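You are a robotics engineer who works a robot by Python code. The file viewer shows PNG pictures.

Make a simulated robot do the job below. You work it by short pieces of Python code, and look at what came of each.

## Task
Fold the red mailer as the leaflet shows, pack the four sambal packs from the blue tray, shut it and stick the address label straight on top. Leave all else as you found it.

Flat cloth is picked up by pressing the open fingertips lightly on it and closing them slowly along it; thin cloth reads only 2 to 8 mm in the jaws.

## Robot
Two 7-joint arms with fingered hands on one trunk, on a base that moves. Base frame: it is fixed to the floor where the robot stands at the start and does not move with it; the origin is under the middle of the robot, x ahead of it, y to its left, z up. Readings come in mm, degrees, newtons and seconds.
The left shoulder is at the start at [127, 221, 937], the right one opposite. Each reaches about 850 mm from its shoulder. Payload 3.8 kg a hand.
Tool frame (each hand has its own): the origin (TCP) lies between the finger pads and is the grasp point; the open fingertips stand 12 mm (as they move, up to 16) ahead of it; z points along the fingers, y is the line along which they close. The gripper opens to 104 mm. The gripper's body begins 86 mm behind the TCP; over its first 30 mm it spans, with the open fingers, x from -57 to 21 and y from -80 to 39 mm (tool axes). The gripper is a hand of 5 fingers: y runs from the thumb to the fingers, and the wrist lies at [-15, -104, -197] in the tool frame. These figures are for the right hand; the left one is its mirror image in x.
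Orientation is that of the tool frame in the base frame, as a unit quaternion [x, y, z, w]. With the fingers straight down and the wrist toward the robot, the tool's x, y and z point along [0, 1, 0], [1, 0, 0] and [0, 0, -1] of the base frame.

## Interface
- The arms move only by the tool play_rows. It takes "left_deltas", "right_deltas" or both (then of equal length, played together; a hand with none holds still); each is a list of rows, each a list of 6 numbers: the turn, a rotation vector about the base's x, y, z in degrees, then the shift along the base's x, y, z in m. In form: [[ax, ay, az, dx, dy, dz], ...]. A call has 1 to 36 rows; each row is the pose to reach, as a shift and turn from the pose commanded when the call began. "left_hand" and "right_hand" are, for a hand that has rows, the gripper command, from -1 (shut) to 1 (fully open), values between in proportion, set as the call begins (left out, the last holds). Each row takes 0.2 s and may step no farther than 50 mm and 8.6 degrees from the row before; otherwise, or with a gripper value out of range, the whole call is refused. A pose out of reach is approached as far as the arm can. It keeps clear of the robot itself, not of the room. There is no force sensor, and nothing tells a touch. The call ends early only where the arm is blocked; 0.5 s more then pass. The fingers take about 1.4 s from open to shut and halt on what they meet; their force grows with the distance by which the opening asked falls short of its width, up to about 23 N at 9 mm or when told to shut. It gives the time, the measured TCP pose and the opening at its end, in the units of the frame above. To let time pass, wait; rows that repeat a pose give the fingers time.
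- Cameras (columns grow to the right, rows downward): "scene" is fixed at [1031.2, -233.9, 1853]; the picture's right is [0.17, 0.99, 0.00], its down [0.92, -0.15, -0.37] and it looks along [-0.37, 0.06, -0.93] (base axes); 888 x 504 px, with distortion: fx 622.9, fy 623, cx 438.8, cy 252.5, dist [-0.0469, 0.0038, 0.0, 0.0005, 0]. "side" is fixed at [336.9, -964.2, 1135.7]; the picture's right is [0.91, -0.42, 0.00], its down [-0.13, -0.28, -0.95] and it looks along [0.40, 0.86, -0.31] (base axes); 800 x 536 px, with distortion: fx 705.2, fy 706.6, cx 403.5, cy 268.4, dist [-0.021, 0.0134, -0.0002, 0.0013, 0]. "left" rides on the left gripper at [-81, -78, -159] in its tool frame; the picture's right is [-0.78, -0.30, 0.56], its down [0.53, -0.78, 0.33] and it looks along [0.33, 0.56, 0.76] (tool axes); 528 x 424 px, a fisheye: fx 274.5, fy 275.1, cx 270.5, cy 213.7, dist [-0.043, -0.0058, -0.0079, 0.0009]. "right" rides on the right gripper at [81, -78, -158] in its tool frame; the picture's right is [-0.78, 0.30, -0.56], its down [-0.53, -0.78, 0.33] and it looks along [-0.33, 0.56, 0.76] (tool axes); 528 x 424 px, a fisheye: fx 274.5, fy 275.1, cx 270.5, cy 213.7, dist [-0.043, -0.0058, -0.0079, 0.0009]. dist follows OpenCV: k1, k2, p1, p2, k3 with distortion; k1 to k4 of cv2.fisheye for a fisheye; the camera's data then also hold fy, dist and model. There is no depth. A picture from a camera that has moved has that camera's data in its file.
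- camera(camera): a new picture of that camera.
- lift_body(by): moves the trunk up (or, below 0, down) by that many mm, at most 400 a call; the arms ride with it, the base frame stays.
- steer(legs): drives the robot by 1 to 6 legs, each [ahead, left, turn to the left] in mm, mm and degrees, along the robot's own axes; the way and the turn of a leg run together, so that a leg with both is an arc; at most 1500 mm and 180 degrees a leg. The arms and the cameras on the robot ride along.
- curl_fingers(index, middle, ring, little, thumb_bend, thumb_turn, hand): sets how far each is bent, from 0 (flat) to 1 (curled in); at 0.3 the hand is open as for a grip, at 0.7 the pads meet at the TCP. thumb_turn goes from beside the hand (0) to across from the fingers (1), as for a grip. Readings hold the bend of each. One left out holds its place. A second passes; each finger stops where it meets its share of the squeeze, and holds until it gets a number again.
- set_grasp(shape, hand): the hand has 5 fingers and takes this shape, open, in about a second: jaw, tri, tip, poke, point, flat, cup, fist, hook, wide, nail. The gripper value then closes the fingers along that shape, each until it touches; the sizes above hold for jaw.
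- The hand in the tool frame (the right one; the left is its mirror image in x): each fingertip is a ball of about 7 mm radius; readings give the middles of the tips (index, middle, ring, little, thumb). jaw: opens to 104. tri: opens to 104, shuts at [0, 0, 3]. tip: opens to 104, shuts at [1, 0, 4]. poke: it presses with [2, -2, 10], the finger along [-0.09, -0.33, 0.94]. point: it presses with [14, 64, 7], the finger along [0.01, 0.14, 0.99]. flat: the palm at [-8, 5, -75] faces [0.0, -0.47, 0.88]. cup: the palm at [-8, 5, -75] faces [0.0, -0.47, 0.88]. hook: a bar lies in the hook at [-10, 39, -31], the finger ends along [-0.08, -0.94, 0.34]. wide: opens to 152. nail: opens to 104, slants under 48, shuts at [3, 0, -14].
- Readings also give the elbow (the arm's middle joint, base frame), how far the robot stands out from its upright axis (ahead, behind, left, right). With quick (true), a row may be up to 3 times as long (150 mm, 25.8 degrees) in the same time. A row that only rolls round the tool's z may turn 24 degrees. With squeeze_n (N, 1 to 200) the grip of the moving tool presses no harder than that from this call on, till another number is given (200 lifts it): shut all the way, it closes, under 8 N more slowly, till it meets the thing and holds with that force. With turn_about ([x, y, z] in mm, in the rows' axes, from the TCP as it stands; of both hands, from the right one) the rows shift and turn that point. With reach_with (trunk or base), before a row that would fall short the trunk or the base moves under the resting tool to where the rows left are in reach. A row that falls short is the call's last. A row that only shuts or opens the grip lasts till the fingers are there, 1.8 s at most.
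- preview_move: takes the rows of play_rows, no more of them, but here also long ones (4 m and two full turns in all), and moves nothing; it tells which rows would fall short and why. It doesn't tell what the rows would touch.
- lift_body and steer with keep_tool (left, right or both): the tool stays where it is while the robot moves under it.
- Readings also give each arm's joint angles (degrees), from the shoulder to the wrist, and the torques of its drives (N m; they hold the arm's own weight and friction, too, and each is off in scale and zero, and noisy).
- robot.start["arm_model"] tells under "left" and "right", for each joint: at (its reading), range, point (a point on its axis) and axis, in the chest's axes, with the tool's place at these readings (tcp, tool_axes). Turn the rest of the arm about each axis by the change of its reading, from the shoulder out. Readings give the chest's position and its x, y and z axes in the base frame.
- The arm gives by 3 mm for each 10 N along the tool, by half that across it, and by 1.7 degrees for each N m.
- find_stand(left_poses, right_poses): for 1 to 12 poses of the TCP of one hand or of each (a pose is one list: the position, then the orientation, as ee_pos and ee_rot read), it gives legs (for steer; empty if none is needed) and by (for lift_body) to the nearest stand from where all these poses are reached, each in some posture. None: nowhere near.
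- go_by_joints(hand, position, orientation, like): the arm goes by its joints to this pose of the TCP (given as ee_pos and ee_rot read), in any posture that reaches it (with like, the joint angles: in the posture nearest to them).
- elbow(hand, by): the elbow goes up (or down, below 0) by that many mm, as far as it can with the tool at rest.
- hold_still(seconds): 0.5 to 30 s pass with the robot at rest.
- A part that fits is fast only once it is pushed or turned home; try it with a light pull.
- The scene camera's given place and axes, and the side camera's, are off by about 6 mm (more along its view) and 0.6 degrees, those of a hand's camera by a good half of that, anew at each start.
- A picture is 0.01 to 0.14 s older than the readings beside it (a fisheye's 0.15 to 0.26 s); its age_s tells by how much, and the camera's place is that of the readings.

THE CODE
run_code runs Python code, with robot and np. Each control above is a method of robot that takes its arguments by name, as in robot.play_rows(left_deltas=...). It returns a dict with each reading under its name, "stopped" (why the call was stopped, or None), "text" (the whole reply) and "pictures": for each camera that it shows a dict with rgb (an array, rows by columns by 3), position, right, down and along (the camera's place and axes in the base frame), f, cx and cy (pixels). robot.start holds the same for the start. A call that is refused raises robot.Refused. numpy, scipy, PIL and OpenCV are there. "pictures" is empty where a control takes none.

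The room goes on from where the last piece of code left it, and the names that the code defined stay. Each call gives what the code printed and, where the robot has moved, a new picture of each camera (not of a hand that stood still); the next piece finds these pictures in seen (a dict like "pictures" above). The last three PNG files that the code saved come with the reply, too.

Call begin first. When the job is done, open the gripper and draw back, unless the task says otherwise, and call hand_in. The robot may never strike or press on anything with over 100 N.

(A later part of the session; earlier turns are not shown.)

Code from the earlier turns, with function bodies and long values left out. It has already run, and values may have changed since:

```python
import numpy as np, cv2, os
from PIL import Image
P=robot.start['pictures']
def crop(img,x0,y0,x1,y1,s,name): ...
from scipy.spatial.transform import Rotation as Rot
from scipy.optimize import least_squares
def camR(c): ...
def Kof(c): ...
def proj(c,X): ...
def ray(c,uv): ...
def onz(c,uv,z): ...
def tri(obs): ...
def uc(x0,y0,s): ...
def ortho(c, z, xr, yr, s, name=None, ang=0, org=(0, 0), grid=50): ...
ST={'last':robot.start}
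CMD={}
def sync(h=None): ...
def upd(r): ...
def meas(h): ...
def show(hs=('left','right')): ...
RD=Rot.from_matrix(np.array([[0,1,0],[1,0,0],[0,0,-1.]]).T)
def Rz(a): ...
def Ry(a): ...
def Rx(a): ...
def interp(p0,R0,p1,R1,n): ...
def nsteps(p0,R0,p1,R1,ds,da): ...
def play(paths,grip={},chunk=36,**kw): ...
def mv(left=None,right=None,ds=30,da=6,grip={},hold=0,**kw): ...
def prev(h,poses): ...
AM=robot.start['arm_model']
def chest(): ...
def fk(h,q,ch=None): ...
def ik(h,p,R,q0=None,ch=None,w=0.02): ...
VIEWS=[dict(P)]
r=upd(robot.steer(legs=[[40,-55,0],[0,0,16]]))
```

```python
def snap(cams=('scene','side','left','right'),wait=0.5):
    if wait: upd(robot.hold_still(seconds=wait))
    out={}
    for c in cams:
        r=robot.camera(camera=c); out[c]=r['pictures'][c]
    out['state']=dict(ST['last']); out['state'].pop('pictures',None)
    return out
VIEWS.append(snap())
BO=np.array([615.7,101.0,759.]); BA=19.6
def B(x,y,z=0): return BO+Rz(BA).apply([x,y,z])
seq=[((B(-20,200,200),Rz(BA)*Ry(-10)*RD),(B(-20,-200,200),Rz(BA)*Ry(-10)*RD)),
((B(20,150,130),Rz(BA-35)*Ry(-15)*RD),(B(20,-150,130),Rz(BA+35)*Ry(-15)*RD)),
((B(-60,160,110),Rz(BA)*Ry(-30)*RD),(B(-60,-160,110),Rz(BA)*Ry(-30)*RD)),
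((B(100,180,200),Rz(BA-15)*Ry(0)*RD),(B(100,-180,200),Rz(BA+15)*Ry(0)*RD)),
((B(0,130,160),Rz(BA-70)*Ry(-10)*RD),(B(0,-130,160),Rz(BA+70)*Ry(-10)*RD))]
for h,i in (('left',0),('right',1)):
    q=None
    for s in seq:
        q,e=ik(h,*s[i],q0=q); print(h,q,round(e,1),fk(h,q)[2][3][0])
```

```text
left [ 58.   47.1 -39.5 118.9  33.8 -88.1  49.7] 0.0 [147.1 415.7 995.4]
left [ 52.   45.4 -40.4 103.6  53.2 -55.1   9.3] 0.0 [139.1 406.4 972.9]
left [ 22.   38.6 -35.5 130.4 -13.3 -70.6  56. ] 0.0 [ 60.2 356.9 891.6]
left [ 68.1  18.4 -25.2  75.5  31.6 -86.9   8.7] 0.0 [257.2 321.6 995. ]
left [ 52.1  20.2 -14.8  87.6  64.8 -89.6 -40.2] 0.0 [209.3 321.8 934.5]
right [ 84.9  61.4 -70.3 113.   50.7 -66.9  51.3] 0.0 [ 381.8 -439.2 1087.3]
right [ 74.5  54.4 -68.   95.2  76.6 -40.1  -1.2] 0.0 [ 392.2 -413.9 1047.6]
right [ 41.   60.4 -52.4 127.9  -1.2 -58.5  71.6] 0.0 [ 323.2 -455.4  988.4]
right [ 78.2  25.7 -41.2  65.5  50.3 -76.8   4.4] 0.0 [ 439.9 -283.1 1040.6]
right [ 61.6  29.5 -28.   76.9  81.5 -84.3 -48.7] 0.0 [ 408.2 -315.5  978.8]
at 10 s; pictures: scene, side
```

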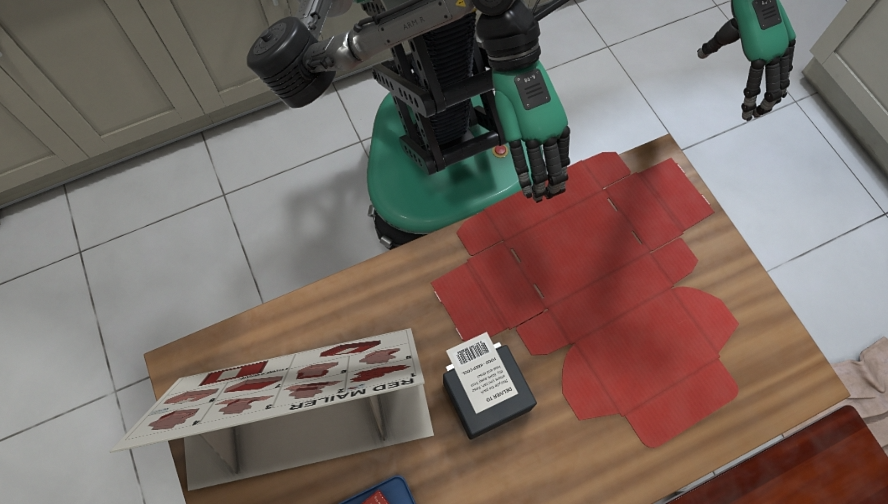

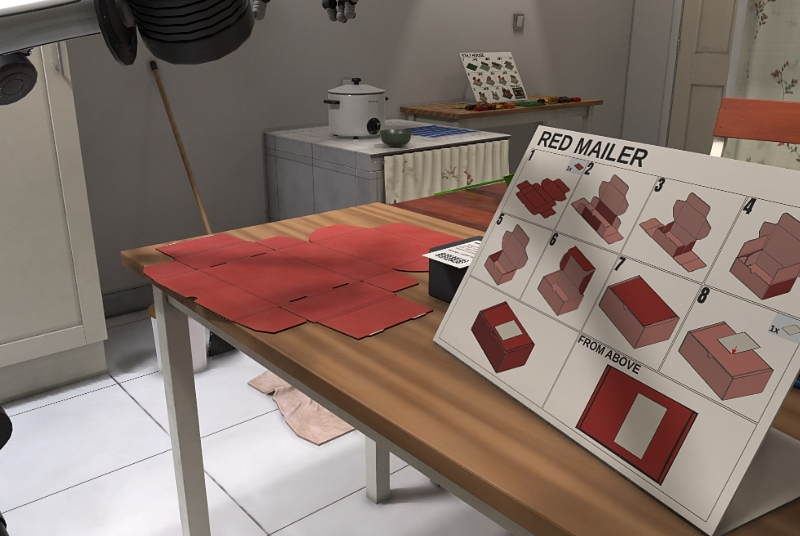

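```python
for s in seq:
    ok=mv(left=s[0],right=s[1]); 
    VIEWS.append(snap()); show()
    if not ok: break
Image.fromarray(np.vstack([np.hstack([v['left']['rgb'],v['right']['rgb']]) for v in VIEWS[-5:-2]])).save('a.png')
```

```text
left p [529.9 281.2 958.8] err [ 0.1 -1.5 -0.2] rerr [ 0.2  0.1 -0.2] w 104.1 q [ 63.  50. -45. 119.  36. -86.  53.] elb [ 144.  426. 1014.]
right p [665.2 -95.1 958.1] err [ 1.3 -1.  -0.9] rerr [-0.1 -0.1  0. ] w 103.6 q [ 83.  61. -68. 113.  50. -68.  51.] elb [ 384. -438. 1082.]
left p [585.  248.  888.9] err [ 0.8 -1.  -0.1] rerr [ 0.  -0.1  0.2] w 104.1 q [ 58.  49. -48. 103.  55. -51.  13.] elb [140. 420. 992.]
right p [685.  -32.5 888.3] err [ 0.1  1.1 -0.7] rerr [-0.1  0.1 -0.1] w 103.6 q [ 76.  55. -70.  95.  77. -40.  -1.] elb [ 392. -414. 1052.]
left p [506.7 230.7 869.1] err [ 1.2 -0.9  0.1] rerr [-0.3 -0.1  0. ] w 104.1 q [ 32.  47. -46. 130. -10. -73.  67.] elb [ 78. 394. 929.]
right p [611.8 -71.6 867. ] err [-1.  -1.7 -2. ] rerr [ 0.   0.1 -0.2] w 103.6 q [ 50.  63. -62. 128.  -1. -59.  77.] elb [ 336. -458. 1012.]
left p [651.2 302.3 961. ] err [ 1.7 -1.8  2. ] rerr [-0.2 -0.  -0.1] w 104.1 q [ 75.  27. -41.  75.  45. -80.  17.] elb [ 246.  358. 1028.]
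right p [769.3 -36.9 958.3] err [-1.  -1.9 -0.7] rerr [-0.1 -0.1 -0.1] w 103.6 q [ 88.  32. -61.  66.  64. -69.  10.] elb [ 442. -310. 1078.]
left p [573.4 222.8 920.5] err [ 1.3 -0.7  1.5] rerr [-0.1 -0.1  0.2] w 104.1 q [ 60.  35. -34.  87.  81. -76. -36.] elb [193. 378. 979.]
right p [660.6 -22.2 919. ] err [ 1.3 -0.7  0. ] rerr [ 0.2 -0.1 -0.1] w 103.6 q [ 72.  40. -50.  77.  99. -72. -49.] elb [ 420. -354. 1029.]
at 22 s; pictures: scene, right, left, side, a.png
```

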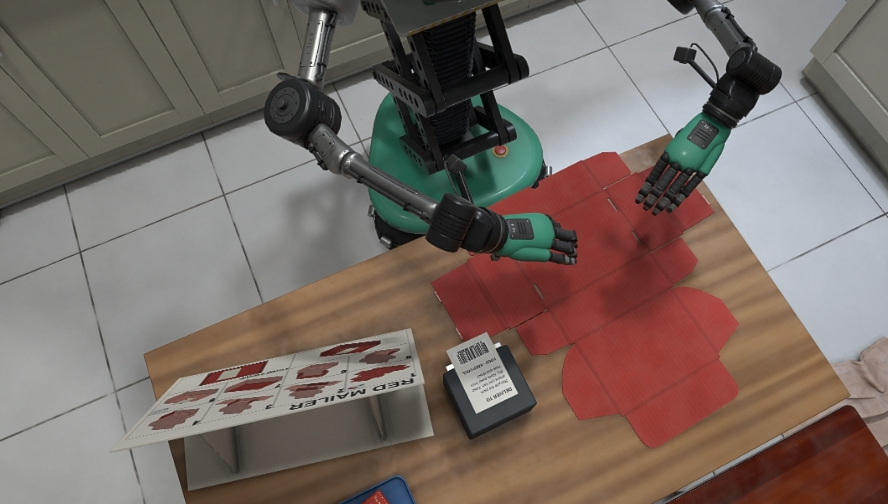

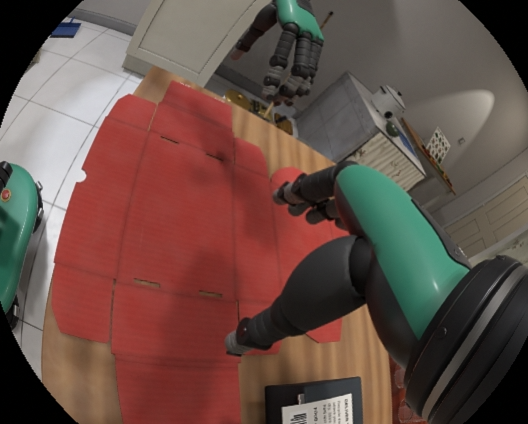

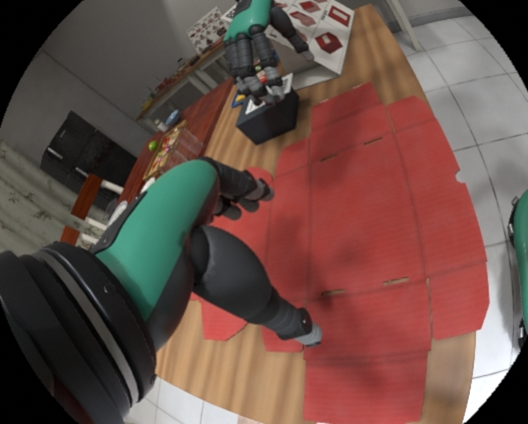

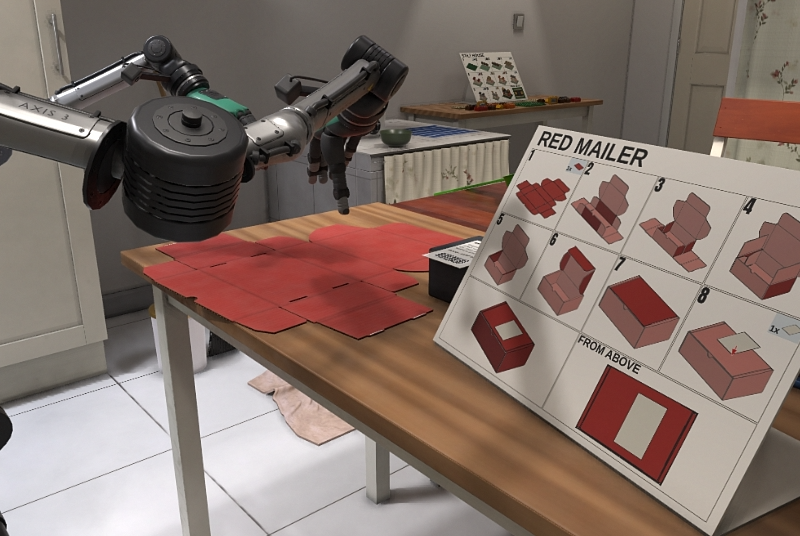

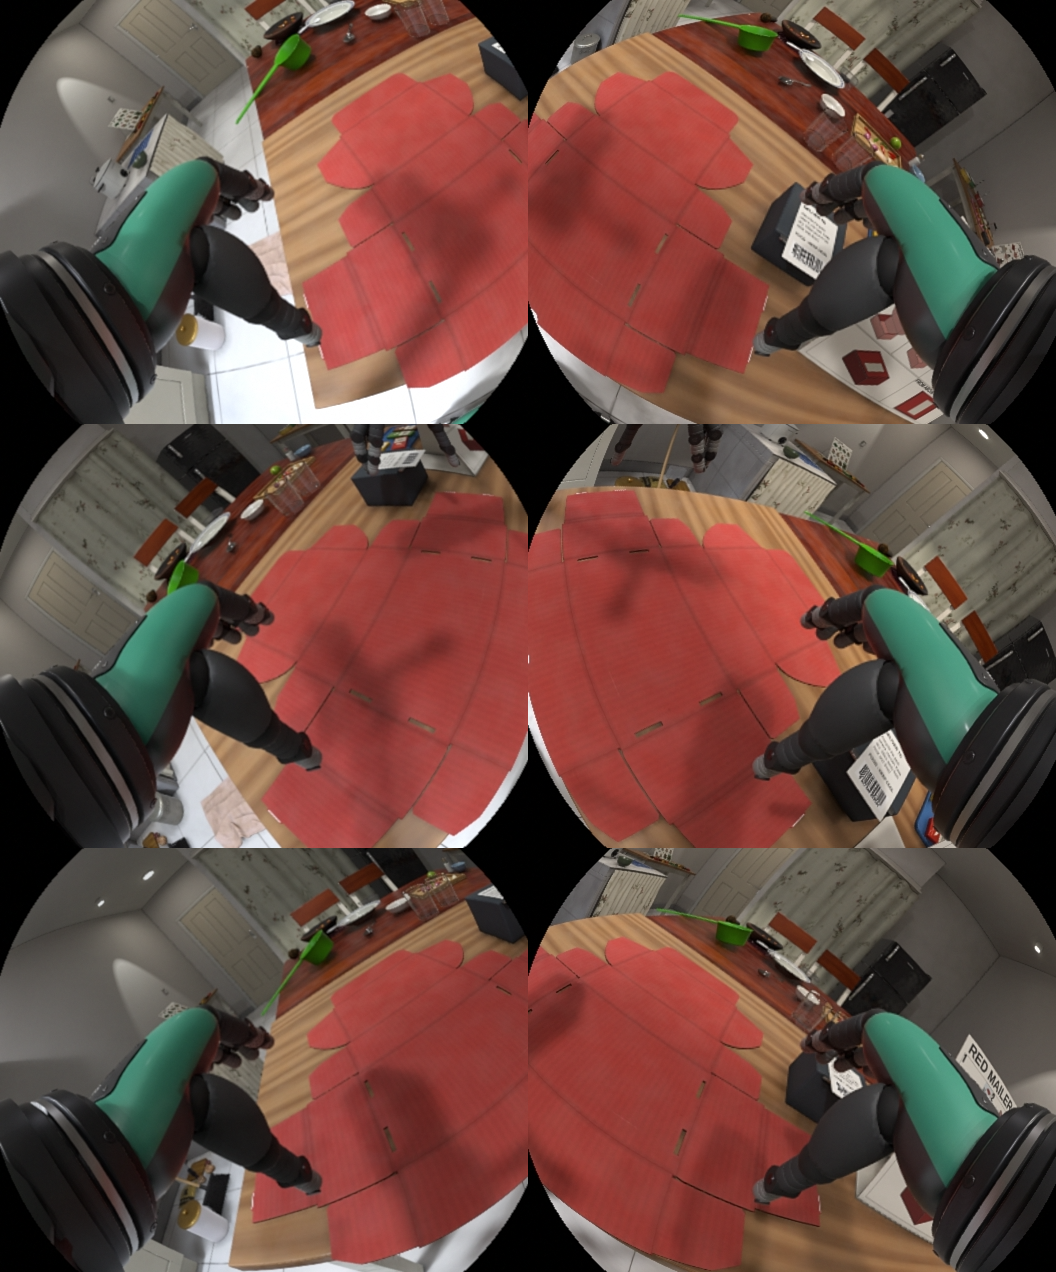

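```python
def red(im):
    f=im.astype(np.float32)+6; return (f[...,0]-f[...,1])/(f.sum(-1))
XR=(-200,400);YR=(-330,330);SS=2
def orth(c,z=759): return ortho(c,z,XR,YR,SS,ang=BA,org=BO[:2],grid=0)
ref=orth(VIEWS[1]['scene']); rr=red(ref)
cs=cv2.goodFeaturesToTrack(cv2.GaussianBlur(np.clip(rr,0.13,0.3),(0,0),2.5),60,0.03,40,blockSize=15).reshape(-1,2)
def o2w(q,z=759): return B(XR[1]-q[1]/SS,YR[1]-q[0]/SS,z-BO[2])
views=[('scene',VIEWS[1]['scene']),('side',VIEWS[1]['side'])]
for v in VIEWS[3:]:
    for h in ('left','right'): views.append((h,v[h]))
views.append(('left',P['left']));views.append(('right',P['right']))
OBS=[]
hw=40;sw=50
keep=[]
for j,q in enumerate(cs):
    x,y=int(q[0]),int(q[1])
    if min(x,y)<hw+sw or x>rr.shape[1]-hw-sw or y>rr.shape[0]-hw-sw: continue
    pt=rr[y-hw:y+hw+1,x-hw:x+hw+1]
    if (pt>0.25).mean()<0.2 or (pt<0.05).mean()>0.02: continue
    keep.append((x,y))
for vi,(nm,c) in enumerate(views):
    o=red(orth(c))
    for j,(x,y) in enumerate(keep):
        pt=rr[y-hw:y+hw+1,x-hw:x+hw+1]
        m=cv2.matchTemplate(o[y-hw-sw:y+hw+sw+1,x-hw-sw:x+hw+sw+1],pt,cv2.TM_CCOEFF_NORMED)
        _,mx,_,(a,b)=cv2.minMaxLoc(m)
        if mx>0.85 and 0<a<2*sw and 0<b<2*sw:
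            uv=proj(c,o2w((x+a-sw,y+b-sw)))[0]
            if 3<uv[0]<c['rgb'].shape[1]-3 and 3<uv[1]<c['rgb'].shape[0]-3: OBS.append((vi,j,uv))
print(len(keep),len(OBS),np.bincount([o[0] for o in OBS]))
names=['scene','side','left','right']
def corr(c,d):
    R=camR(c); R2=Rot.from_rotvec(d[3:],degrees=True).as_matrix()@R
    e=dict(c); e['position']=np.array(c['position'])+d[:3]@R; e['right'],e['down'],e['along']=R2; return e
X0=np.array([o2w(k) for k in keep]); ov=np.array([o[0] for o in OBS]);oj=np.array([o[1] for o in OBS]);ouv=np.array([o[2] for o in OBS])
def res(x,full=False):
    D=x[:24].reshape(4,6); z=x[24]; X=np.c_[x[25:25+2*len(X0)].reshape(-1,2),z+x[25+2*len(X0):]]
    r=np.zeros((len(OBS),2))
    for vi,(nm,c) in enumerate(views):
        m=ov==vi
        if m.any(): r[m]=proj(corr(c,D[names.index(nm)]),X[oj[m]])-ouv[m]
    if full: return r,X
    sg=np.array([[6,6,9,.6,.6,.6]]*2+[[3.5,3.5,3.5,.35,.35,.35]]*2)
    return np.r_[r.ravel()/0.7,(D/sg).ravel(),x[25+2*len(X0):]/1.5]
s=least_squares(res,np.r_[np.zeros(24),759,X0[:,:2].ravel(),np.zeros(len(X0))],loss='soft_l1')
r,X=res(s.x,True); np.set_printoptions(precision=2)
print(s.x[:24].reshape(4,6),s.x[24],np.median(np.abs(r)),[round(float(np.median(np.linalg.norm(r[ov==i],axis=1))),1) for i in range(len(views)) if (ov==i).any()])
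print(Rz(-BA).apply(X-BO).round(1)); np.set_printoptions(precision=1)
CAL={n:s.x[:24].reshape(4,6)[i] for i,n in enumerate(names)}
```

```text
36 384 [36  2 31 34 23 24 30 23 22 20 25 24 13 18 32 27]
[[ 3.53 -3.69  1.37 -0.76  0.35  0.15]
 [-0.85  0.88 -1.4   0.13  0.07  0.  ]
 [-6.62  3.62 -1.23  0.06 -0.08  0.06]
 [ 1.34  0.22  5.31  0.3  -0.08 -0.03]] 762.473488369338 0.3079021736625691 [0.2, 0.4, 0.7, 0.3, 0.4, 0.5, 0.7, 0.8, 0.3, 0.7, 0.4, 0.9, 0.5, 0.5, 0.8, 0.5]
[[ -62.3  112.4    3.5]
 [  73.6 -186.2    3.4]
 [  19.6 -111.9    3.2]
 [ -86.5 -186.7    4.7]
 [ -62.7 -112.     2.9]
 [  49.7 -111.6    2.5]
 [  72.1 -117.7    3.5]
 [ 149.6 -117.6    3.3]
 [ -74.8 -275.4    3.8]
 [ -73.9  275.7    3.3]
 [ -30.6  111.2    2.9]
 [ -31.2 -112.3    2.5]
 [ -85.1  116.6    2.7]
 [ -86.9  186.6    3.3]
 [  49.3  111.9    2.1]
 [  74.9  186.6    3.5]
 [ 149.7  114.     3.8]
 [  61.8  275.     3.8]
 [ 264.9 -173.7    3.6]
 [ -85.  -118.4    3.4]
 [ 300.3  103.1    3.2]
 [ 264.   171.8    4.1]
 [  19.7  111.5    3. ]
 [ 291.2 -110.8    3. ]
 [ 128.2 -184.7    3.8]
 [-141.5 -184.5    4.4]
 [ 128.7  183.8    3.8]
 [  71.9  114.2    2.9]
 [ -32.6 -278.9    4.1]
 [ 141.4 -163.9    3.8]
 [ -86.1  165.7    3. ]
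 [  21.1  276.6    5.3]
 [ 213.5 -174.5    3.2]
 [ 212.6  172.6    4. ]
 [ -33.2  277.9    4.4]
 [  25.  -278.3    3.8]]
at 22 s; pictures: none, as the robot has not moved
```

```python
def C(c,n): return corr(c,CAL[n])
def CC(v,n): return corr(v[n],CAL[n])
BO=np.array([615.7,101.0,762.5])+Rz(BA).apply([-6.3,0,0])
XR=(-170,380);YR=(-310,310);SS=2
ims=[orth(C(c,n),762.5) for n,c in views if n!='side']
ims=np.array(ims).astype(np.float32)
ok=(ims[...,0]>60)&(ims[...,0]>ims[...,2]*1.15)
ims[~ok]=np.nan
med=np.nan_to_num(np.nanmedian(ims/np.nanmedian(ims[:,200:900,400:800,0].reshape(len(ims),-1),axis=1)[:,None,None,None]*170,axis=0)).clip(0,255).astype(np.uint8)
im=med.copy()
for g in range(-150,380,50):
    cv2.putText(im,str(g),(0,int((XR[1]-g)*SS)+4),0,.4,(255,255,0),1)
    for h in range(-300,301,50): cv2.drawMarker(im,(int((YR[1]-h)*SS),int((XR[1]-g)*SS)),(0,255,255),0,5,1)
for h in range(-300,301,50): cv2.putText(im,str(h),(int((YR[1]-h)*SS)-12,12),0,.4,(255,255,0),1)
Image.fromarray(im).save('a.png')
```

```text
code11:10: RuntimeWarning: All-NaN slice encountered
  med=np.nan_to_num(np.nanmedian(ims/np.nanmedian(ims[:,200:900,400:800,0].reshape(len(ims),-1),axis=1)[:,None,None,None]*170,axis=0)).clip(0,255).astype(np.uint8)
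at 22 s; pictures: a.png
```

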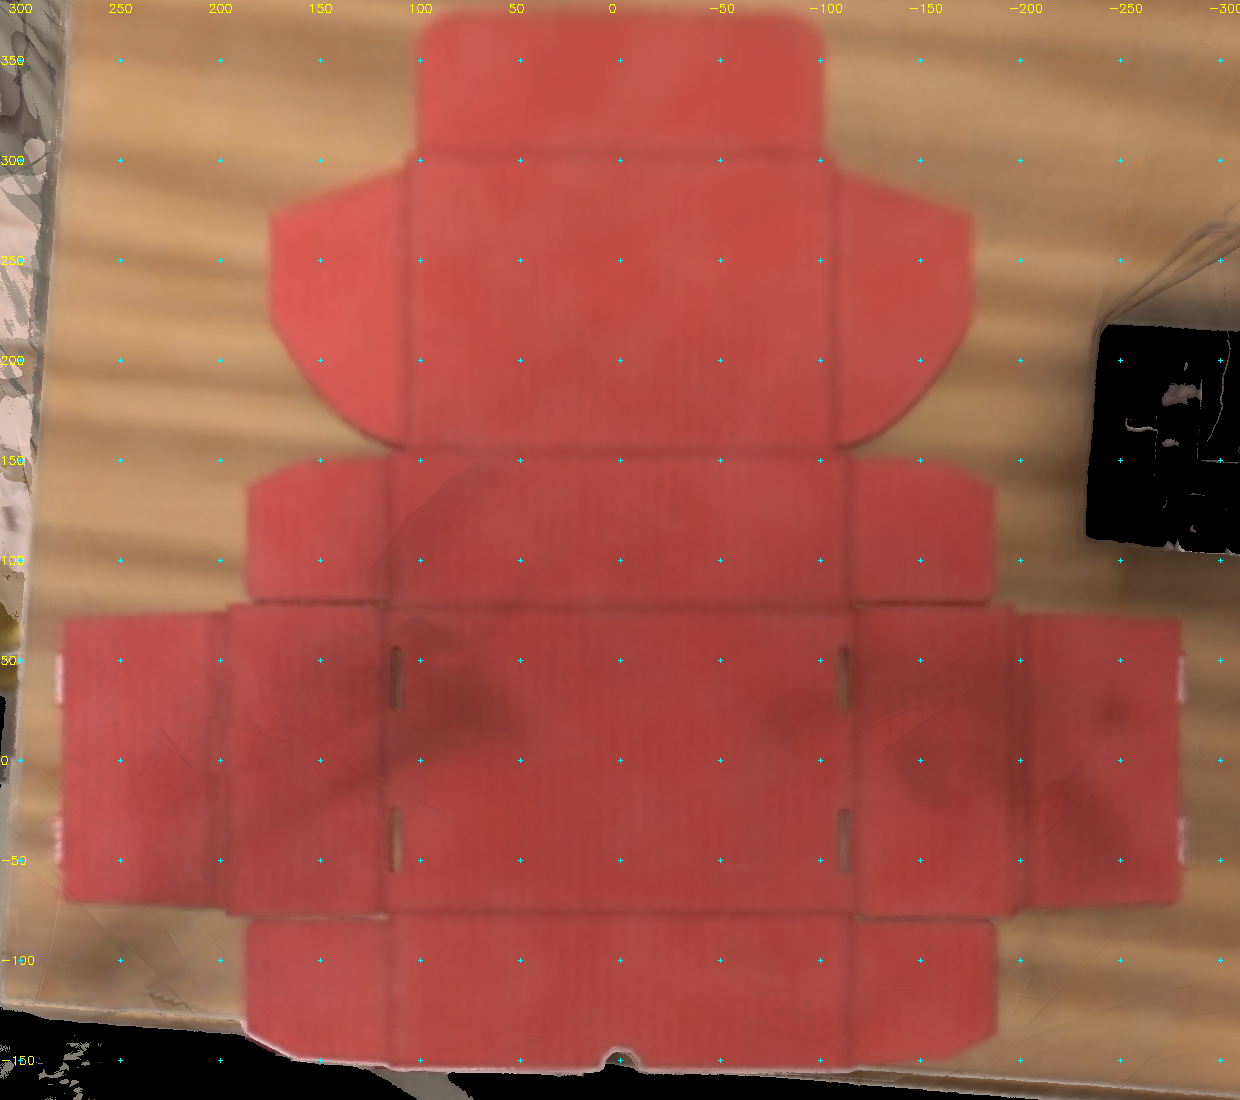

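```python
def curl(h,i=None,m=None,r=None,l=None,tb=None,tt=None):
    a={k:float(v) for k,v in dict(index=i,middle=m,ring=r,little=l,thumb_bend=tb,thumb_turn=tt).items() if v is not None}
    return upd(robot.curl_fingers(hand=h,**a))
def shape(h,s): return upd(robot.set_grasp(shape=s,hand=h))
def tips(h):
    p,R=meas(h); return p+R.apply(np.array(ST['last'][h+'_fingertips']))
def toB(X): return Rz(-BA).apply(np.array(X)-BO)
FT={}
curl('right',tb=0,tt=0)
for b in [0,.1,.2,.3,.4,.5,.6,.7,.8,.9,1.0]:
    r=curl('right',b,b,b,b); FT[b]=np.array(r['right_fingertips']); print(b,r['right_bend'],r['right_fingertips'])
curl('right',0,0,0,0)
TT={}
for t in [0,.5,1]:
    for b in [0,.3,.5,.7,1]:
        r=curl('right',tb=b,tt=t); TT[(t,b)]=r['right_fingertips'][4]; print(t,b,r['right_bend'][4:],r['right_fingertips'][4])
for s_ in ['poke','point','hook','tip','tri','flat','wide','nail']:
    r=shape('right',s_); print(s_,r['right_bend'],r['right_fingertips'])
```

```text
0 [0.2, 0.07, 0.01, 0.07, 0.07, 0.34] [[9.0, 72.2, -3.8], [-10.9, 96.9, -13.4], [-33.2, 96.5, -24.4], [-52.0, 71.7, -31.7], [88.0, -64.7, -46.5]]
0.1 [0.1, 0.1, 0.1, 0.08, 0.0, 0.07] [[9.6, 84.7, -13.1], [-9.5, 92.1, -8.0], [-30.9, 85.9, -12.6], [-50.4, 70.1, -29.9], [105.6, -48.9, -82.0]]
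0.2 [0.2, 0.2, 0.2, 0.2, 0.0, 0.06] [[6.8, 71.8, -2.2], [-10.1, 76.2, 0.6], [-29.3, 73.7, -5.0], [-46.0, 64.3, -24.0], [106.7, -47.0, -88.8]]
0.3 [0.32, 0.3, 0.3, 0.29, 0.0, 0.06] [[6.0, 57.4, 2.8], [-10.9, 59.0, 3.9], [-28.0, 59.6, -0.1], [-44.4, 57.1, -20.4], [106.7, -47.0, -88.8]]
0.4 [0.4, 0.4, 0.4, 0.39, 0.0, 0.06] [[6.3, 47.5, 3.8], [-11.8, 46.2, 3.6], [-28.3, 46.5, 0.3], [-43.3, 47.9, -15.7], [106.7, -47.0, -88.8]]
0.5 [0.5, 0.5, 0.5, 0.42, 0.0, 0.06] [[6.5, 33.7, 3.8], [-10.5, 32.5, 3.7], [-27.8, 32.9, -0.3], [-44.7, 45.3, -14.4], [106.7, -47.0, -88.8]]
0.6 [0.6, 0.6, 0.6, 0.52, 0.0, 0.06] [[6.5, 19.6, 3.5], [-11.2, 19.8, 4.1], [-27.9, 21.8, 0.1], [-41.9, 31.3, -11.3], [106.7, -47.0, -88.8]]
0.7 [0.69, 0.7, 0.7, 0.66, 0.0, 0.06] [[6.3, 8.1, 3.7], [-11.8, 6.6, 4.6], [-26.7, 8.2, 0.0], [-40.5, 14.6, -10.9], [106.7, -47.0, -88.8]]
0.8 [0.75, 0.78, 0.78, 0.74, 0.0, 0.06] [[5.3, -2.9, -3.0], [-10.2, -8.4, -11.2], [-24.0, -9.7, -15.9], [-41.4, -1.2, -16.6], [106.7, -47.0, -88.8]]
0.9 [0.82, 0.88, 0.88, 0.81, 0.0, 0.06] [[3.4, -15.6, -18.9], [-8.8, -14.8, -33.5], [-23.6, -18.1, -38.9], [-34.1, -13.7, -27.9], [106.7, -47.0, -88.8]]
1.0 [0.9, 0.98, 0.97, 0.89, 0.0, 0.06] [[4.4, -16.6, -37.8], [-8.3, -11.8, -53.9], [-24.2, -13.9, -57.6], [-29.6, -19.0, -42.2], [106.7, -47.0, -88.8]]
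0 0 [0.0, 0.06] [107.2, -47.3, -90.1]
0 0.3 [0.35, 0.04] [108.0, -27.8, -80.1]
0 0.5 [0.4, 0.09] [100.7, -3.8, -75.2]
0 0.7 [0.8, 0.1] [92.1, 17.8, -68.5]
0 1 [1.0, 0.1] [47.2, 43.6, -52.0]
0.5 0 [0.37, 0.3] [88.3, -47.3, -36.5]
0.5 0.3 [0.31, 0.5] [71.7, -56.1, -21.6]
0.5 0.5 [0.32, 0.55] [69.8, -47.1, -17.8]
0.5 0.7 [0.1, 0.47] [62.5, -19.1, -11.5]
0.5 1 [0.83, 0.37] [48.8, 18.8, -18.1]
1 0 [0.19, 0.41] [71.6, -62.9, -24.9]
1 0.3 [0.31, 0.9] [13.3, -61.2, 1.0]
1 0.5 [0.32, 1.0] [-2.2, -51.0, 3.7]
1 0.7 [0.32, 1.0] [-1.9, -16.5, 5.8]
1 1 [0.75, 0.9] [3.7, 13.1, -1.9]
poke [0.7, 0.9, 0.93, 0.92, 1.0, 0.97] [[2.2, 3.9, 3.1], [-9.1, -2.7, -43.2], [-25.1, -7.1, -51.3], [-38.9, -9.5, -57.1], [9.6, 0.4, -38.9]]
point [0.28, 0.96, 0.96, 0.97, 0.98, 0.6] [[14.4, 64.0, -0.8], [-10.2, -8.3, -52.2], [-24.2, -10.1, -56.8], [-37.2, -10.3, -62.1], [17.9, 32.9, -26.0]]
hook [0.59, 0.5, 0.55, 0.63, 0.74, 0.16] [[7.9, 34.0, -17.4], [-10.5, 38.8, -8.8], [-27.7, 34.0, -14.5], [-47.0, 24.7, -27.9], [48.7, 50.1, -42.2]]
tip [0.31, 0.91, 0.92, 0.94, 0.34, 0.9] [[0.3, 57.7, 1.9], [-9.2, -2.5, -44.4], [-25.4, -6.4, -50.3], [-37.0, -7.0, -57.8], [8.1, -55.1, 3.4]]
tri [0.3, 0.35, 0.95, 0.96, 0.3, 0.97] [[8.2, 58.7, 3.0], [-9.2, 52.0, 4.5], [-25.3, -7.5, -55.1], [-35.0, -8.3, -61.1], [0.2, -58.3, 2.5]]
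flat [0.02, 0.03, 0.08, 0.16, 0.33, 0.16] [[10.1, 94.0, -20.2], [-10.1, 101.6, -15.1], [-32.1, 89.4, -15.3], [-55.9, 66.6, -26.8], [48.2, 51.5, -44.5]]
wide [0.14, 0.14, 0.1, 0.0, 0.01, 0.84] [[6.0, 82.5, -14.8], [-10.8, 84.2, -12.2], [-28.1, 86.9, -17.8], [-46.7, 77.0, -37.0], [8.9, -74.5, -6.9]]
nail [0.31, 0.9, 0.92, 0.93, 0.35, 0.98] [[0.3, 59.3, 1.6], [-9.9, -2.1, -42.8], [-25.1, -7.0, -50.3], [-36.2, -8.4, -56.8], [0.9, -60.6, 1.0]]
at 65 s; pictures: scene, right, side
```

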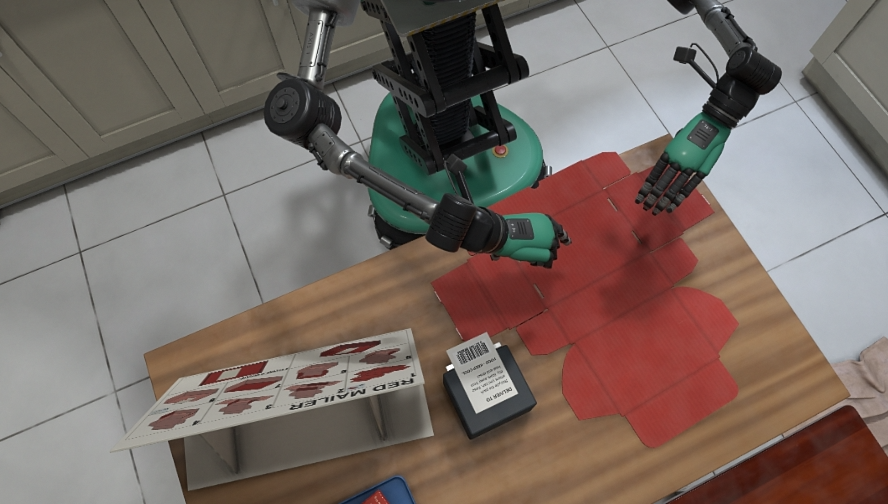

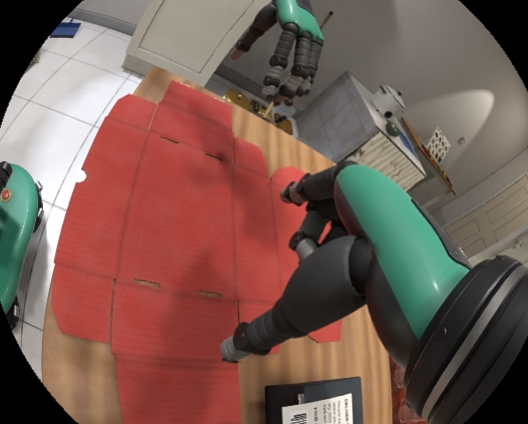

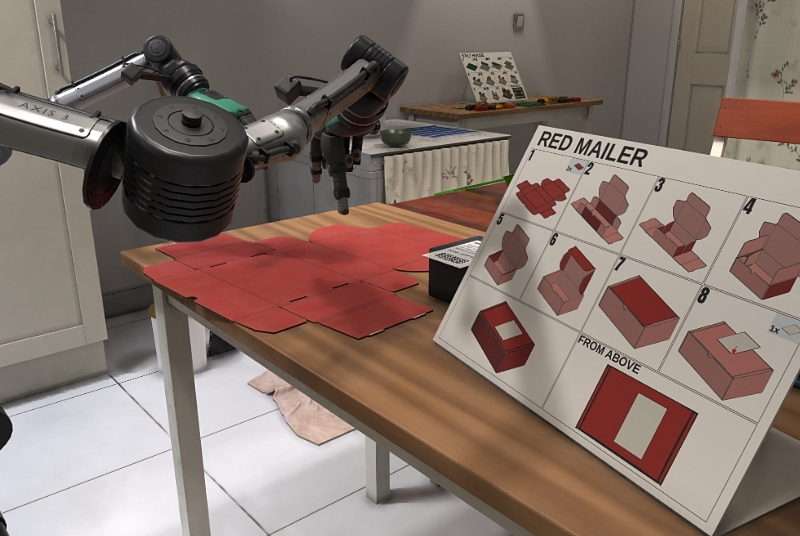

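```python
shape('right','jaw')
mv(right=(B(-60,-200,220),Rz(BA)*Ry(-15)*RD))
T=(np.array([520,-440,960.]),Rz(-20)*Ry(-10)*RD)
print(ik('right',*T))
mv(right=T); show('right')
def grip(h,g,n=1,**kw): return play({h:[CMD[h]]*n},{h:g},**kw)
def prof(label):
    v=snap(('side',),wait=1.2); c=CC(v,'side'); p,R=meas('right')
    ys=np.arange(-130,130,0.6); zs=np.arange(-180,30,0.6)
    Z,Y=np.meshgrid(zs,ys,indexing='ij'); W=p+R.apply(np.c_[np.zeros(Z.size),Y.ravel(),Z.ravel()])
    uv=proj(c,W).reshape(Z.shape+(2,)).astype(np.float32)
    im=cv2.remap(c['rgb'],uv[...,0],uv[...,1],cv2.INTER_CUBIC); im=(255*(im/255.)**0.6).astype(np.uint8)
    for y in range(-120,130,20):
        for z in range(-180,30,20): cv2.drawMarker(im,(int((y+130)/.6),int((z+180)/.6)),(255,255,0) if y and z else (255,0,0),0,3,1)
    for t in ST['last']['right_fingertips']: cv2.circle(im,(int((t[1]+130)/.6),int((t[2]+180)/.6)),2,(0,255,255),-1)
    cv2.putText(im,label,(5,15),0,.5,(255,255,0),1); print(label,ST['last']['right_gripper_width'],ST['last']['right_fingertips'])
    return im
L=[prof('jaw')]
grip('right',-1); L.append(prof('jaw shut'))
shape('right','nail'); grip('right',-0.3); L.append(prof('nail -.3'))
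grip('right',-1); L.append(prof('nail shut'))
shape('right','flat'); L.append(prof('flat'))
shape('right','point'); L.append(prof('point'))
shape('right','poke'); L.append(prof('poke'))
shape('right','hook'); L.append(prof('hook'))
shape('right','jaw'); curl('right',0,0,0,0,0,0); L.append(prof('zero'))
Image.fromarray(np.vstack([np.hstack(L[i:i+3]) for i in (0,3,6)])).save('a.png')
```

```text
(array([ 79.9, 129.2, -73.7, 138.7,  56.9, -53. ,  64.3]), np.float64(0.014904073262573888))
right p [ 518.6 -440.8  959.3] err [-1.4 -0.8 -0.7] rerr [0.1 0.1 0.2] w 94.0 q [ 66. 133. -66. 139.  58. -45.  70.] elb [  86. -516. 1231.]
jaw 94.0 [[6.3, 58.0, 2.5], [-10.7, 59.0, 4.2], [-27.1, 60.2, -1.0], [-42.3, 56.3, -20.0], [0.9, -59.5, 2.0]]
jaw shut 0.0 [[8.0, 4.2, 4.3], [-11.4, 1.0, 3.7], [-27.4, 3.6, 0.6], [-43.2, 54.3, -18.8], [-1.5, -0.1, 1.6]]
nail -.3 36.7 [[1.9, 25.0, -13.3], [-8.6, -3.5, -47.6], [-24.4, -7.5, -54.9], [-36.0, -9.0, -62.5], [1.0, -26.3, -15.4]]
nail shut 0.2 [[4.7, 3.3, -14.2], [-8.6, -3.3, -58.3], [-24.9, -6.1, -64.1], [-36.6, -7.0, -70.3], [2.0, -5.8, -14.4]]
flat 96.2 [[11.7, 95.7, -24.5], [-10.0, 106.0, -19.9], [-31.9, 98.3, -24.7], [-54.4, 74.5, -35.9], [40.9, 55.2, -47.6]]
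point 96.0 [[13.5, 62.6, -0.3], [-9.2, -7.2, -56.8], [-25.2, -9.2, -61.5], [-37.1, -9.1, -67.1], [18.3, 31.4, -26.7]]
poke 0.1 [[2.5, 1.4, 3.3], [-8.8, -4.4, -46.9], [-25.1, -5.8, -54.8], [-37.8, -8.8, -60.8], [5.8, -3.7, -41.7]]
hook 39.9 [[8.5, 33.5, -15.5], [-10.1, 36.4, -9.6], [-27.3, 31.0, -16.4], [-46.6, 20.7, -29.1], [49.8, 48.9, -42.0]]
zero 163.6 [[11.9, 95.9, -23.8], [-11.3, 106.3, -18.2], [-32.6, 97.4, -23.8], [-53.3, 76.3, -36.9], [80.3, -68.9, -37.7]]
at 101 s; pictures: scene, right, side, a.png
```

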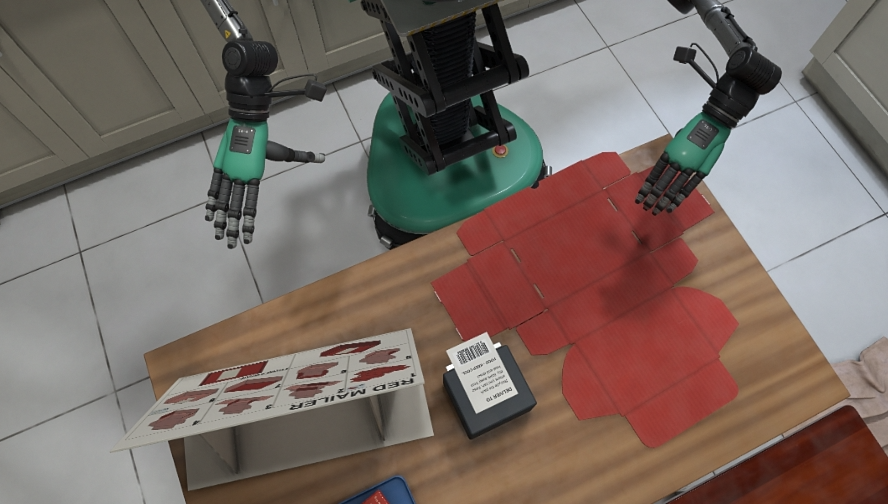

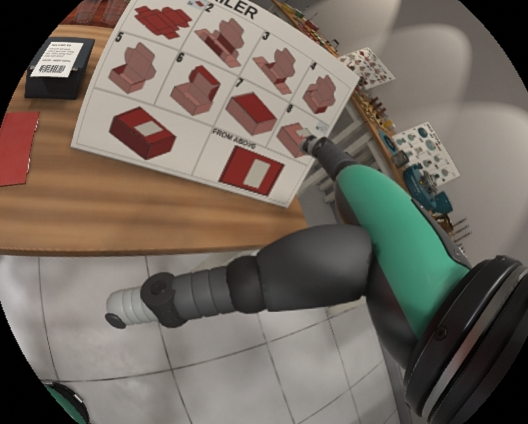

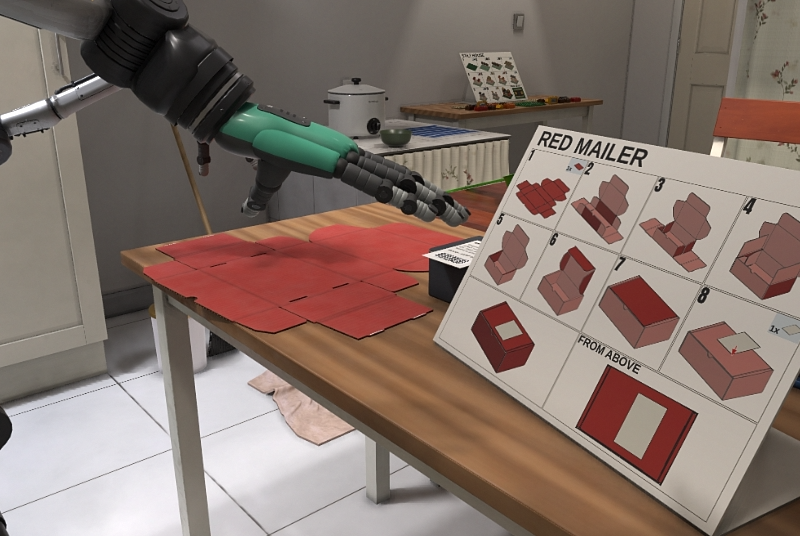

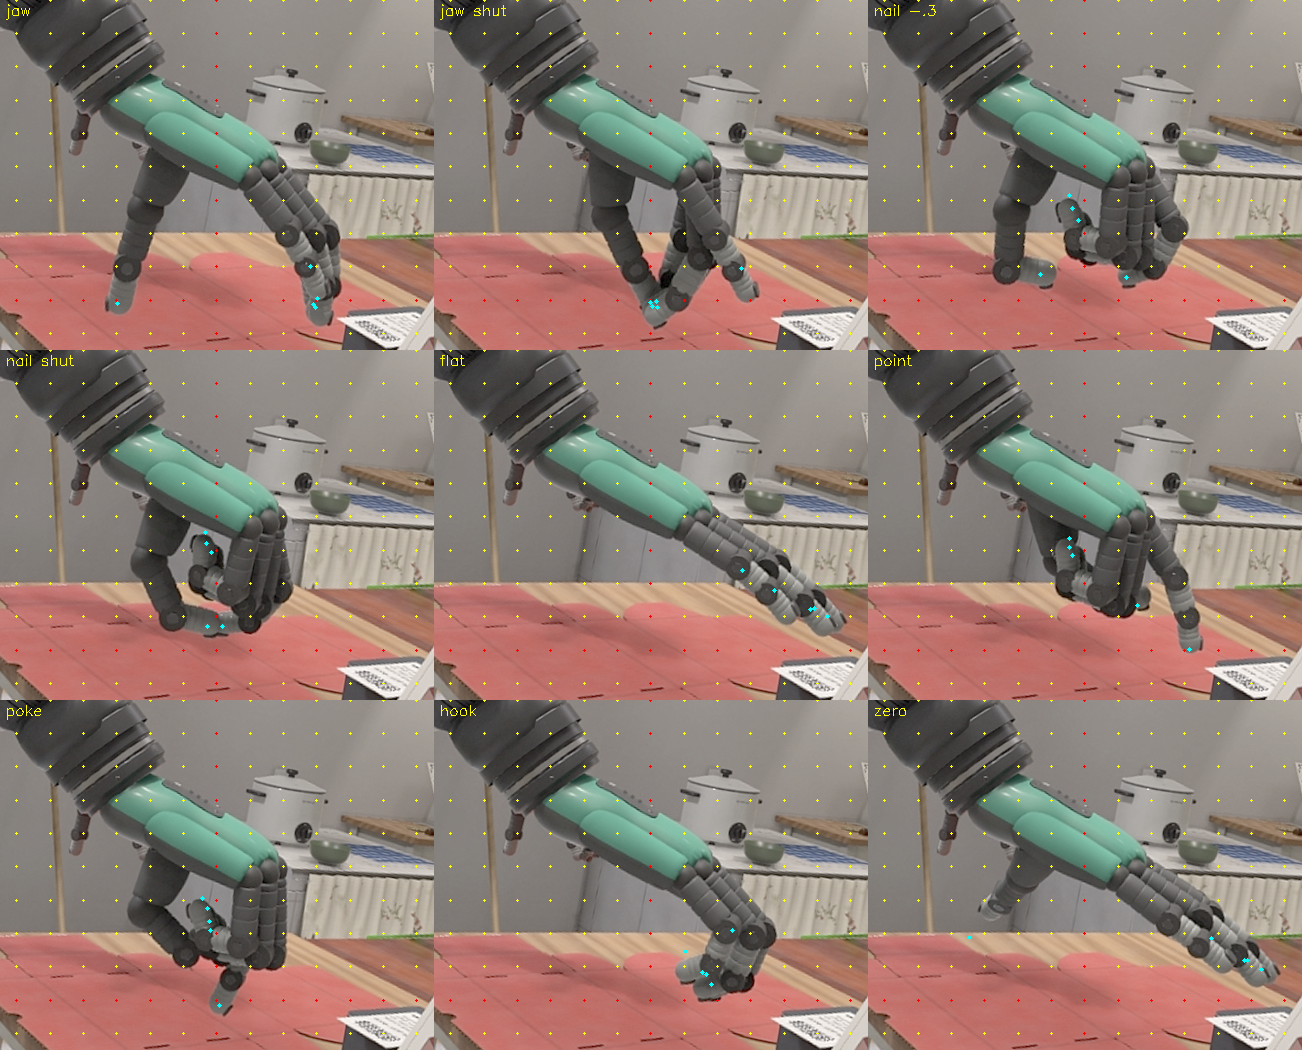

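```python
def RB(yaw=0,pitch=0,roll=0): return Rz(BA+yaw)*Ry(-pitch)*Rx(roll)*RD
def at(pt,R,tp): return (np.array(pt)-R.apply(tp),R)
shape('right','jaw')
mv(right=(B(-120,-200,200),RB(20,15))); show('right')
mv(left=(B(20,40,80),RB(-90,0))); show('left')
def log(h):
    r=ST['last']; p,R=meas(h)
    print('cmd',toB(CMD[h][0]),'err',Rz(-BA).apply(p-CMD[h][0]),'tipz',toB(tips(h))[:,2],'ft',np.array(r[h+'_fingertips'])[[0,1,4]].ravel(),'tq',np.array(r[h+'_joint torques']))
for z in [25,18,15,13,11,9,7]:
    mv(left=(B(20,40,z),None),ds=12,hold=1); log('left')
```

```text
right p [ 563.1 -131.3  961.7] err [-0.7 -1.5 -0.8] rerr [-0.1 -0.1 -0. ] w 101.3 q [ 58.  86. -46. 134.  64. -46.  33.] elb [ 281. -515. 1108.]
left p [613.8 141.3 841. ] err [-1.4 -2.  -1.5] rerr [ 0.1  0.  -0. ] w 104.1 q [ 70.  14. -46.  59.  77. -81. -57.] elb [272. 293. 995.]
cmd [20. 40. 25.] err [ 0.4 -2.6 -0.3] tipz [21.3 20.2 24.8 43.9 22.7] ft [ -5.9  57.6   3.3  11.1  58.9   4.4  -0.1 -58.9   2.1] tq [11.6 -2.   7.3  6.7  0.5  0.5  0. ]
cmd [20. 40. 18.] err [-0.4 -1.4 -0.7] tipz [13.9 12.8 17.4 36.5 15.3] ft [ -5.9  57.6   3.3  11.1  58.9   4.4  -0.1 -58.9   2.1] tq [11.4 -0.5  6.9  7.2  0.5  0.5  0. ]
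cmd [20. 40. 15.] err [ 0.4 -1.1 -0.8] tipz [10.8  9.7 14.3 33.4 12.2] ft [ -5.9  57.6   3.3  11.1  58.9   4.4  -0.1 -58.9   2.1] tq [11.8 -1.3  7.2  7.   0.5  0.5 -0. ]
cmd [20. 40. 13.] err [ 0.4  0.5 -1. ] tipz [ 8.6  7.5 12.1 31.2 10. ] ft [ -5.9  57.6   3.3  11.1  58.9   4.4  -0.1 -58.9   2.1] tq [11.9 -1.7  6.8  6.5  0.5  0.5 -0. ]
cmd [20. 40. 11.] err [0.6 0.2 0.7] tipz [ 8.4  7.3 12.  31.1  9.6] ft [ -5.9  57.6   3.3  11.1  58.9   4.4  -0.1 -58.9   2.1] tq [10.5 -1.   6.5  6.5  0.4  0.3 -0.1]
cmd [20. 40.  9.] err [ 1.1 -0.6  1.5] tipz [ 7.6  6.5 11.2 30.3  8. ] ft [ -5.9  57.6   3.3  11.1  58.9   4.4  -0.1 -58.9   2.1] tq [10.3 -1.5  5.3  5.3  0.2  0.3 -0.1]
cmd [20. 40.  7.] err [-0.5 -1.2  4.6] tipz [ 9.   8.  12.7 31.8  8.7] ft [ -5.9  57.6   3.3  11.7  58.6   4.4  -0.1 -58.9   2.1] tq [ 8.7 -1.3  4.3  5.3  0.1  0.2 -0.1]
at 112 s; pictures: scene, right, left, side
```

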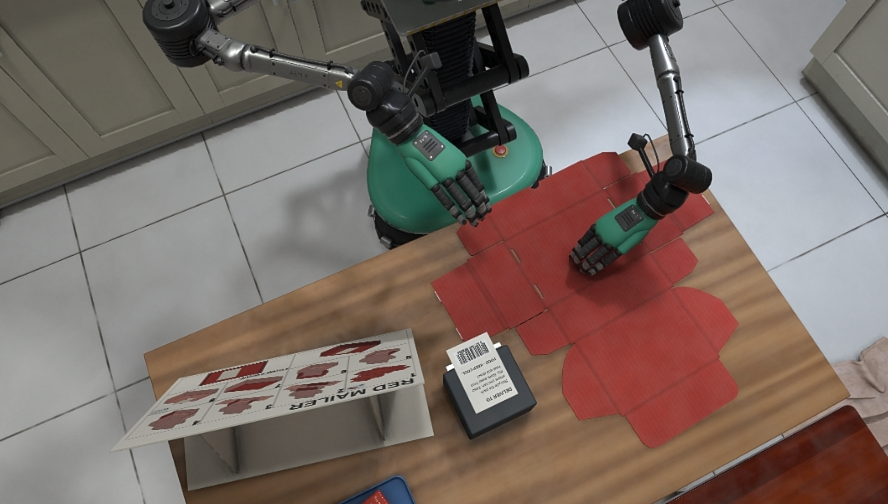

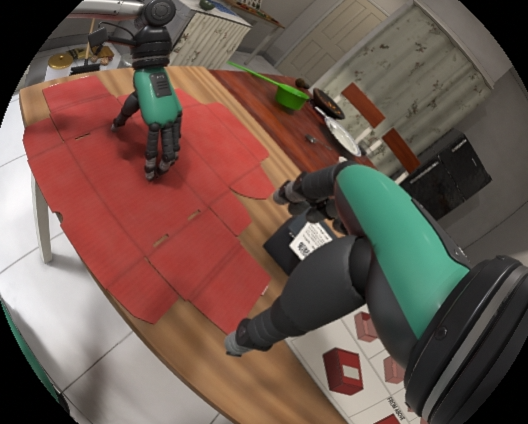

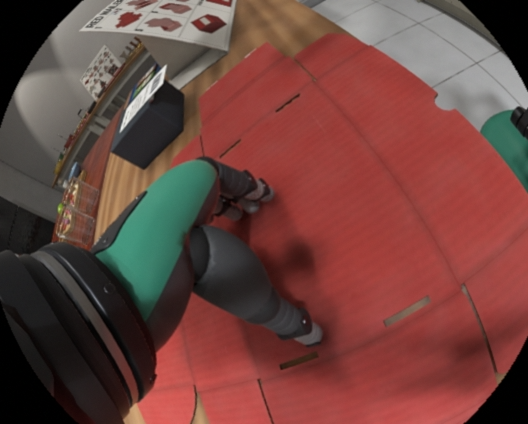

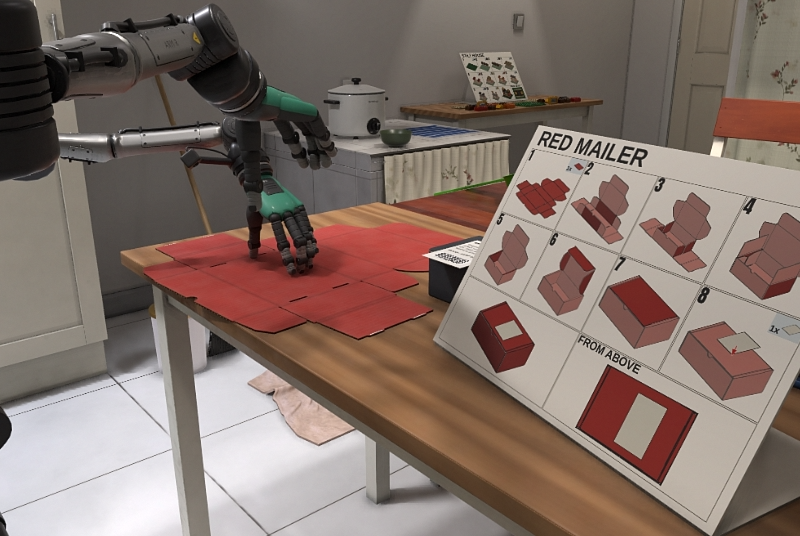

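```python
def mir(pl): return [(x,-y) for x,y in pl]
earF=[(-80,115),(-80,187),(-136,187),(-150,163),(-152,115)]
earB=[(-x,y) for x,y in earF]
dust=[(157,107),(162,124),(175,144),(195,161),(220,175),(272,175),(296,107)]
side=[(-77.5,118.5),(-77.5,197),(77.5,197),(77.5,118.5)]
strip=[(-74,197),(-74,204),(74,204),(74,197)]
inner=[(-73,204),(-71,279),(-53,279),(-52,282.5),(-30,282.5),(-29,279),(29,279),(30,282.5),(52,282.5),(53,279),(71,279),(73,204)]
PAN={'base':(None,None,None,[(-76.5,-118.5),(-76.5,118.5),(76.5,118.5),(76.5,-118.5)]),
'F':('base',(-76.5,0),(0,1),[(-76.5,-115),(-154.5,-115),(-154.5,-10),(-145,-6),(-145,6),(-154.5,10),(-154.5,115),(-76.5,115)]),
'K':('base',(76.5,0),(0,-1),[(76.5,-115),(154.5,-115),(154.5,115),(76.5,115)]),
'lid':('K',(154.5,0),(0,-1),[(154.5,-107),(304,-107),(304,107),(154.5,107)]),
'T':('lid',(304,0),(0,-1),[(304,-102),(360,-102),(371,-97),(375,-85),(375,85),(371,97),(360,102),(304,102)])}
for sn,sg in (('L',1),('R',-1)):
    m=(lambda p:p) if sg>0 else mir
    PAN['eF'+sn]=('F',(0,115*sg),(sg,0),m(earF)); PAN['eK'+sn]=('K',(0,115*sg),(sg,0),m(earB))
    PAN['d'+sn]=('lid',(0,107*sg),(sg,0),m(dust)); PAN['S'+sn]=('base',(0,118.5*sg),(sg,0),m(side))
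    PAN['s'+sn]=('S'+sn,(0,197*sg),(sg,0),m(strip)); PAN['I'+sn]=('s'+sn,(0,204*sg),(sg,0),m(inner))
ANG={k:0. for k in PAN}
ZH=-1.2
def ptf(k,A):
    par,p,a,_=PAN[k]
    if par is None: return np.eye(3),np.zeros(3)
    R0,t0=ptf(par,A); p=np.array([p[0],p[1],ZH]); Ri=Rot.from_rotvec(np.array([a[0],a[1],0.])*np.radians(A[k])).as_matrix()
    return R0@Ri,R0@(p-Ri@p)+t0
def PB(k,xy,off=0,A=None):
    "point of panel k (flat coords), off = distance from the midplane toward the inside; in box coords"
    A={**ANG,**(A or {})}; R,t=ptf(k,A); xy=np.atleast_2d(np.array(xy,float))
    o=(np.c_[xy,np.full(len(xy),ZH+off)]@R.T+t); return o if len(o)>1 else o[0]
def W(Xb,pose=None):
    o,a=pose or (BO,BA); return o+Rz(a).apply(Xb)
def overlay(c,A=None,pose=None,s=2,roi=None,name=None,only=None,lines=True,gam=0.8):
    im=c['rgb']; H,Wd=im.shape[:2]; x0,y0,x1,y1=roi or (0,0,Wd,H)
    im=cv2.resize(im[y0:y1,x0:x1],None,fx=s,fy=s,interpolation=cv2.INTER_CUBIC); im=(255*(im/255.)**gam).astype(np.uint8)
    if lines:
      polys=[(k,v[3]) for k,v in PAN.items() if only is None or k in only]+[('base',[(a*25,b*109),(a*56,b*109),(a*56,b*115),(a*25,b*115)]) for a in (1,-1) for b in (1,-1)]
      for k,pl in polys:
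        pl=np.array(pl+[pl[0]],float); d=np.vstack([np.linspace(a,b,max(2,int(np.linalg.norm(b-a)/5)),endpoint=False) for a,b in zip(pl[:-1],pl[1:])])
        uv=(proj(c,W(PB(k,d,1.2 if k=='base' else 0,A),pose))-[x0,y0]+.5)*s-.5
        for u,v in uv:
            if 0<=u<im.shape[1] and 0<=v<im.shape[0]: cv2.circle(im,(int(round(u)),int(round(v))),1,(0,255,255) if k!='base' else (255,255,0),-1)
    if name: Image.fromarray(im).save(name)
    return im
p,R=CMD['left']
mv(left=(B(20-28,40+8,7),Rz(-4)*R),ds=8,da=1.5,hold=1); log('left')
v=snap()
BO=B(-28-20*(np.cos(np.radians(4))-1)-40*np.sin(np.radians(4)),8+20*np.sin(np.radians(4))); BA=15.6
print(BO)
overlay(CC(v,'scene'),roi=(400,110,780,470),s=3,name='a.png')
```

```text
cmd [-8. 48.  7.] err [ 0.6 -2.2  2.5] tipz [ 7.   7.1 10.6 29.7  6.8] ft [ -5.9  57.6   3.3  11.2  61.    3.3   0.1 -59.9   1.8] tq [ 9.1  0.3  4.8  3.2 -0.1 -0.8 -0.1]
[577.7  97.4 762.5]
at 114 s; pictures: scene, left, side, a.png
```

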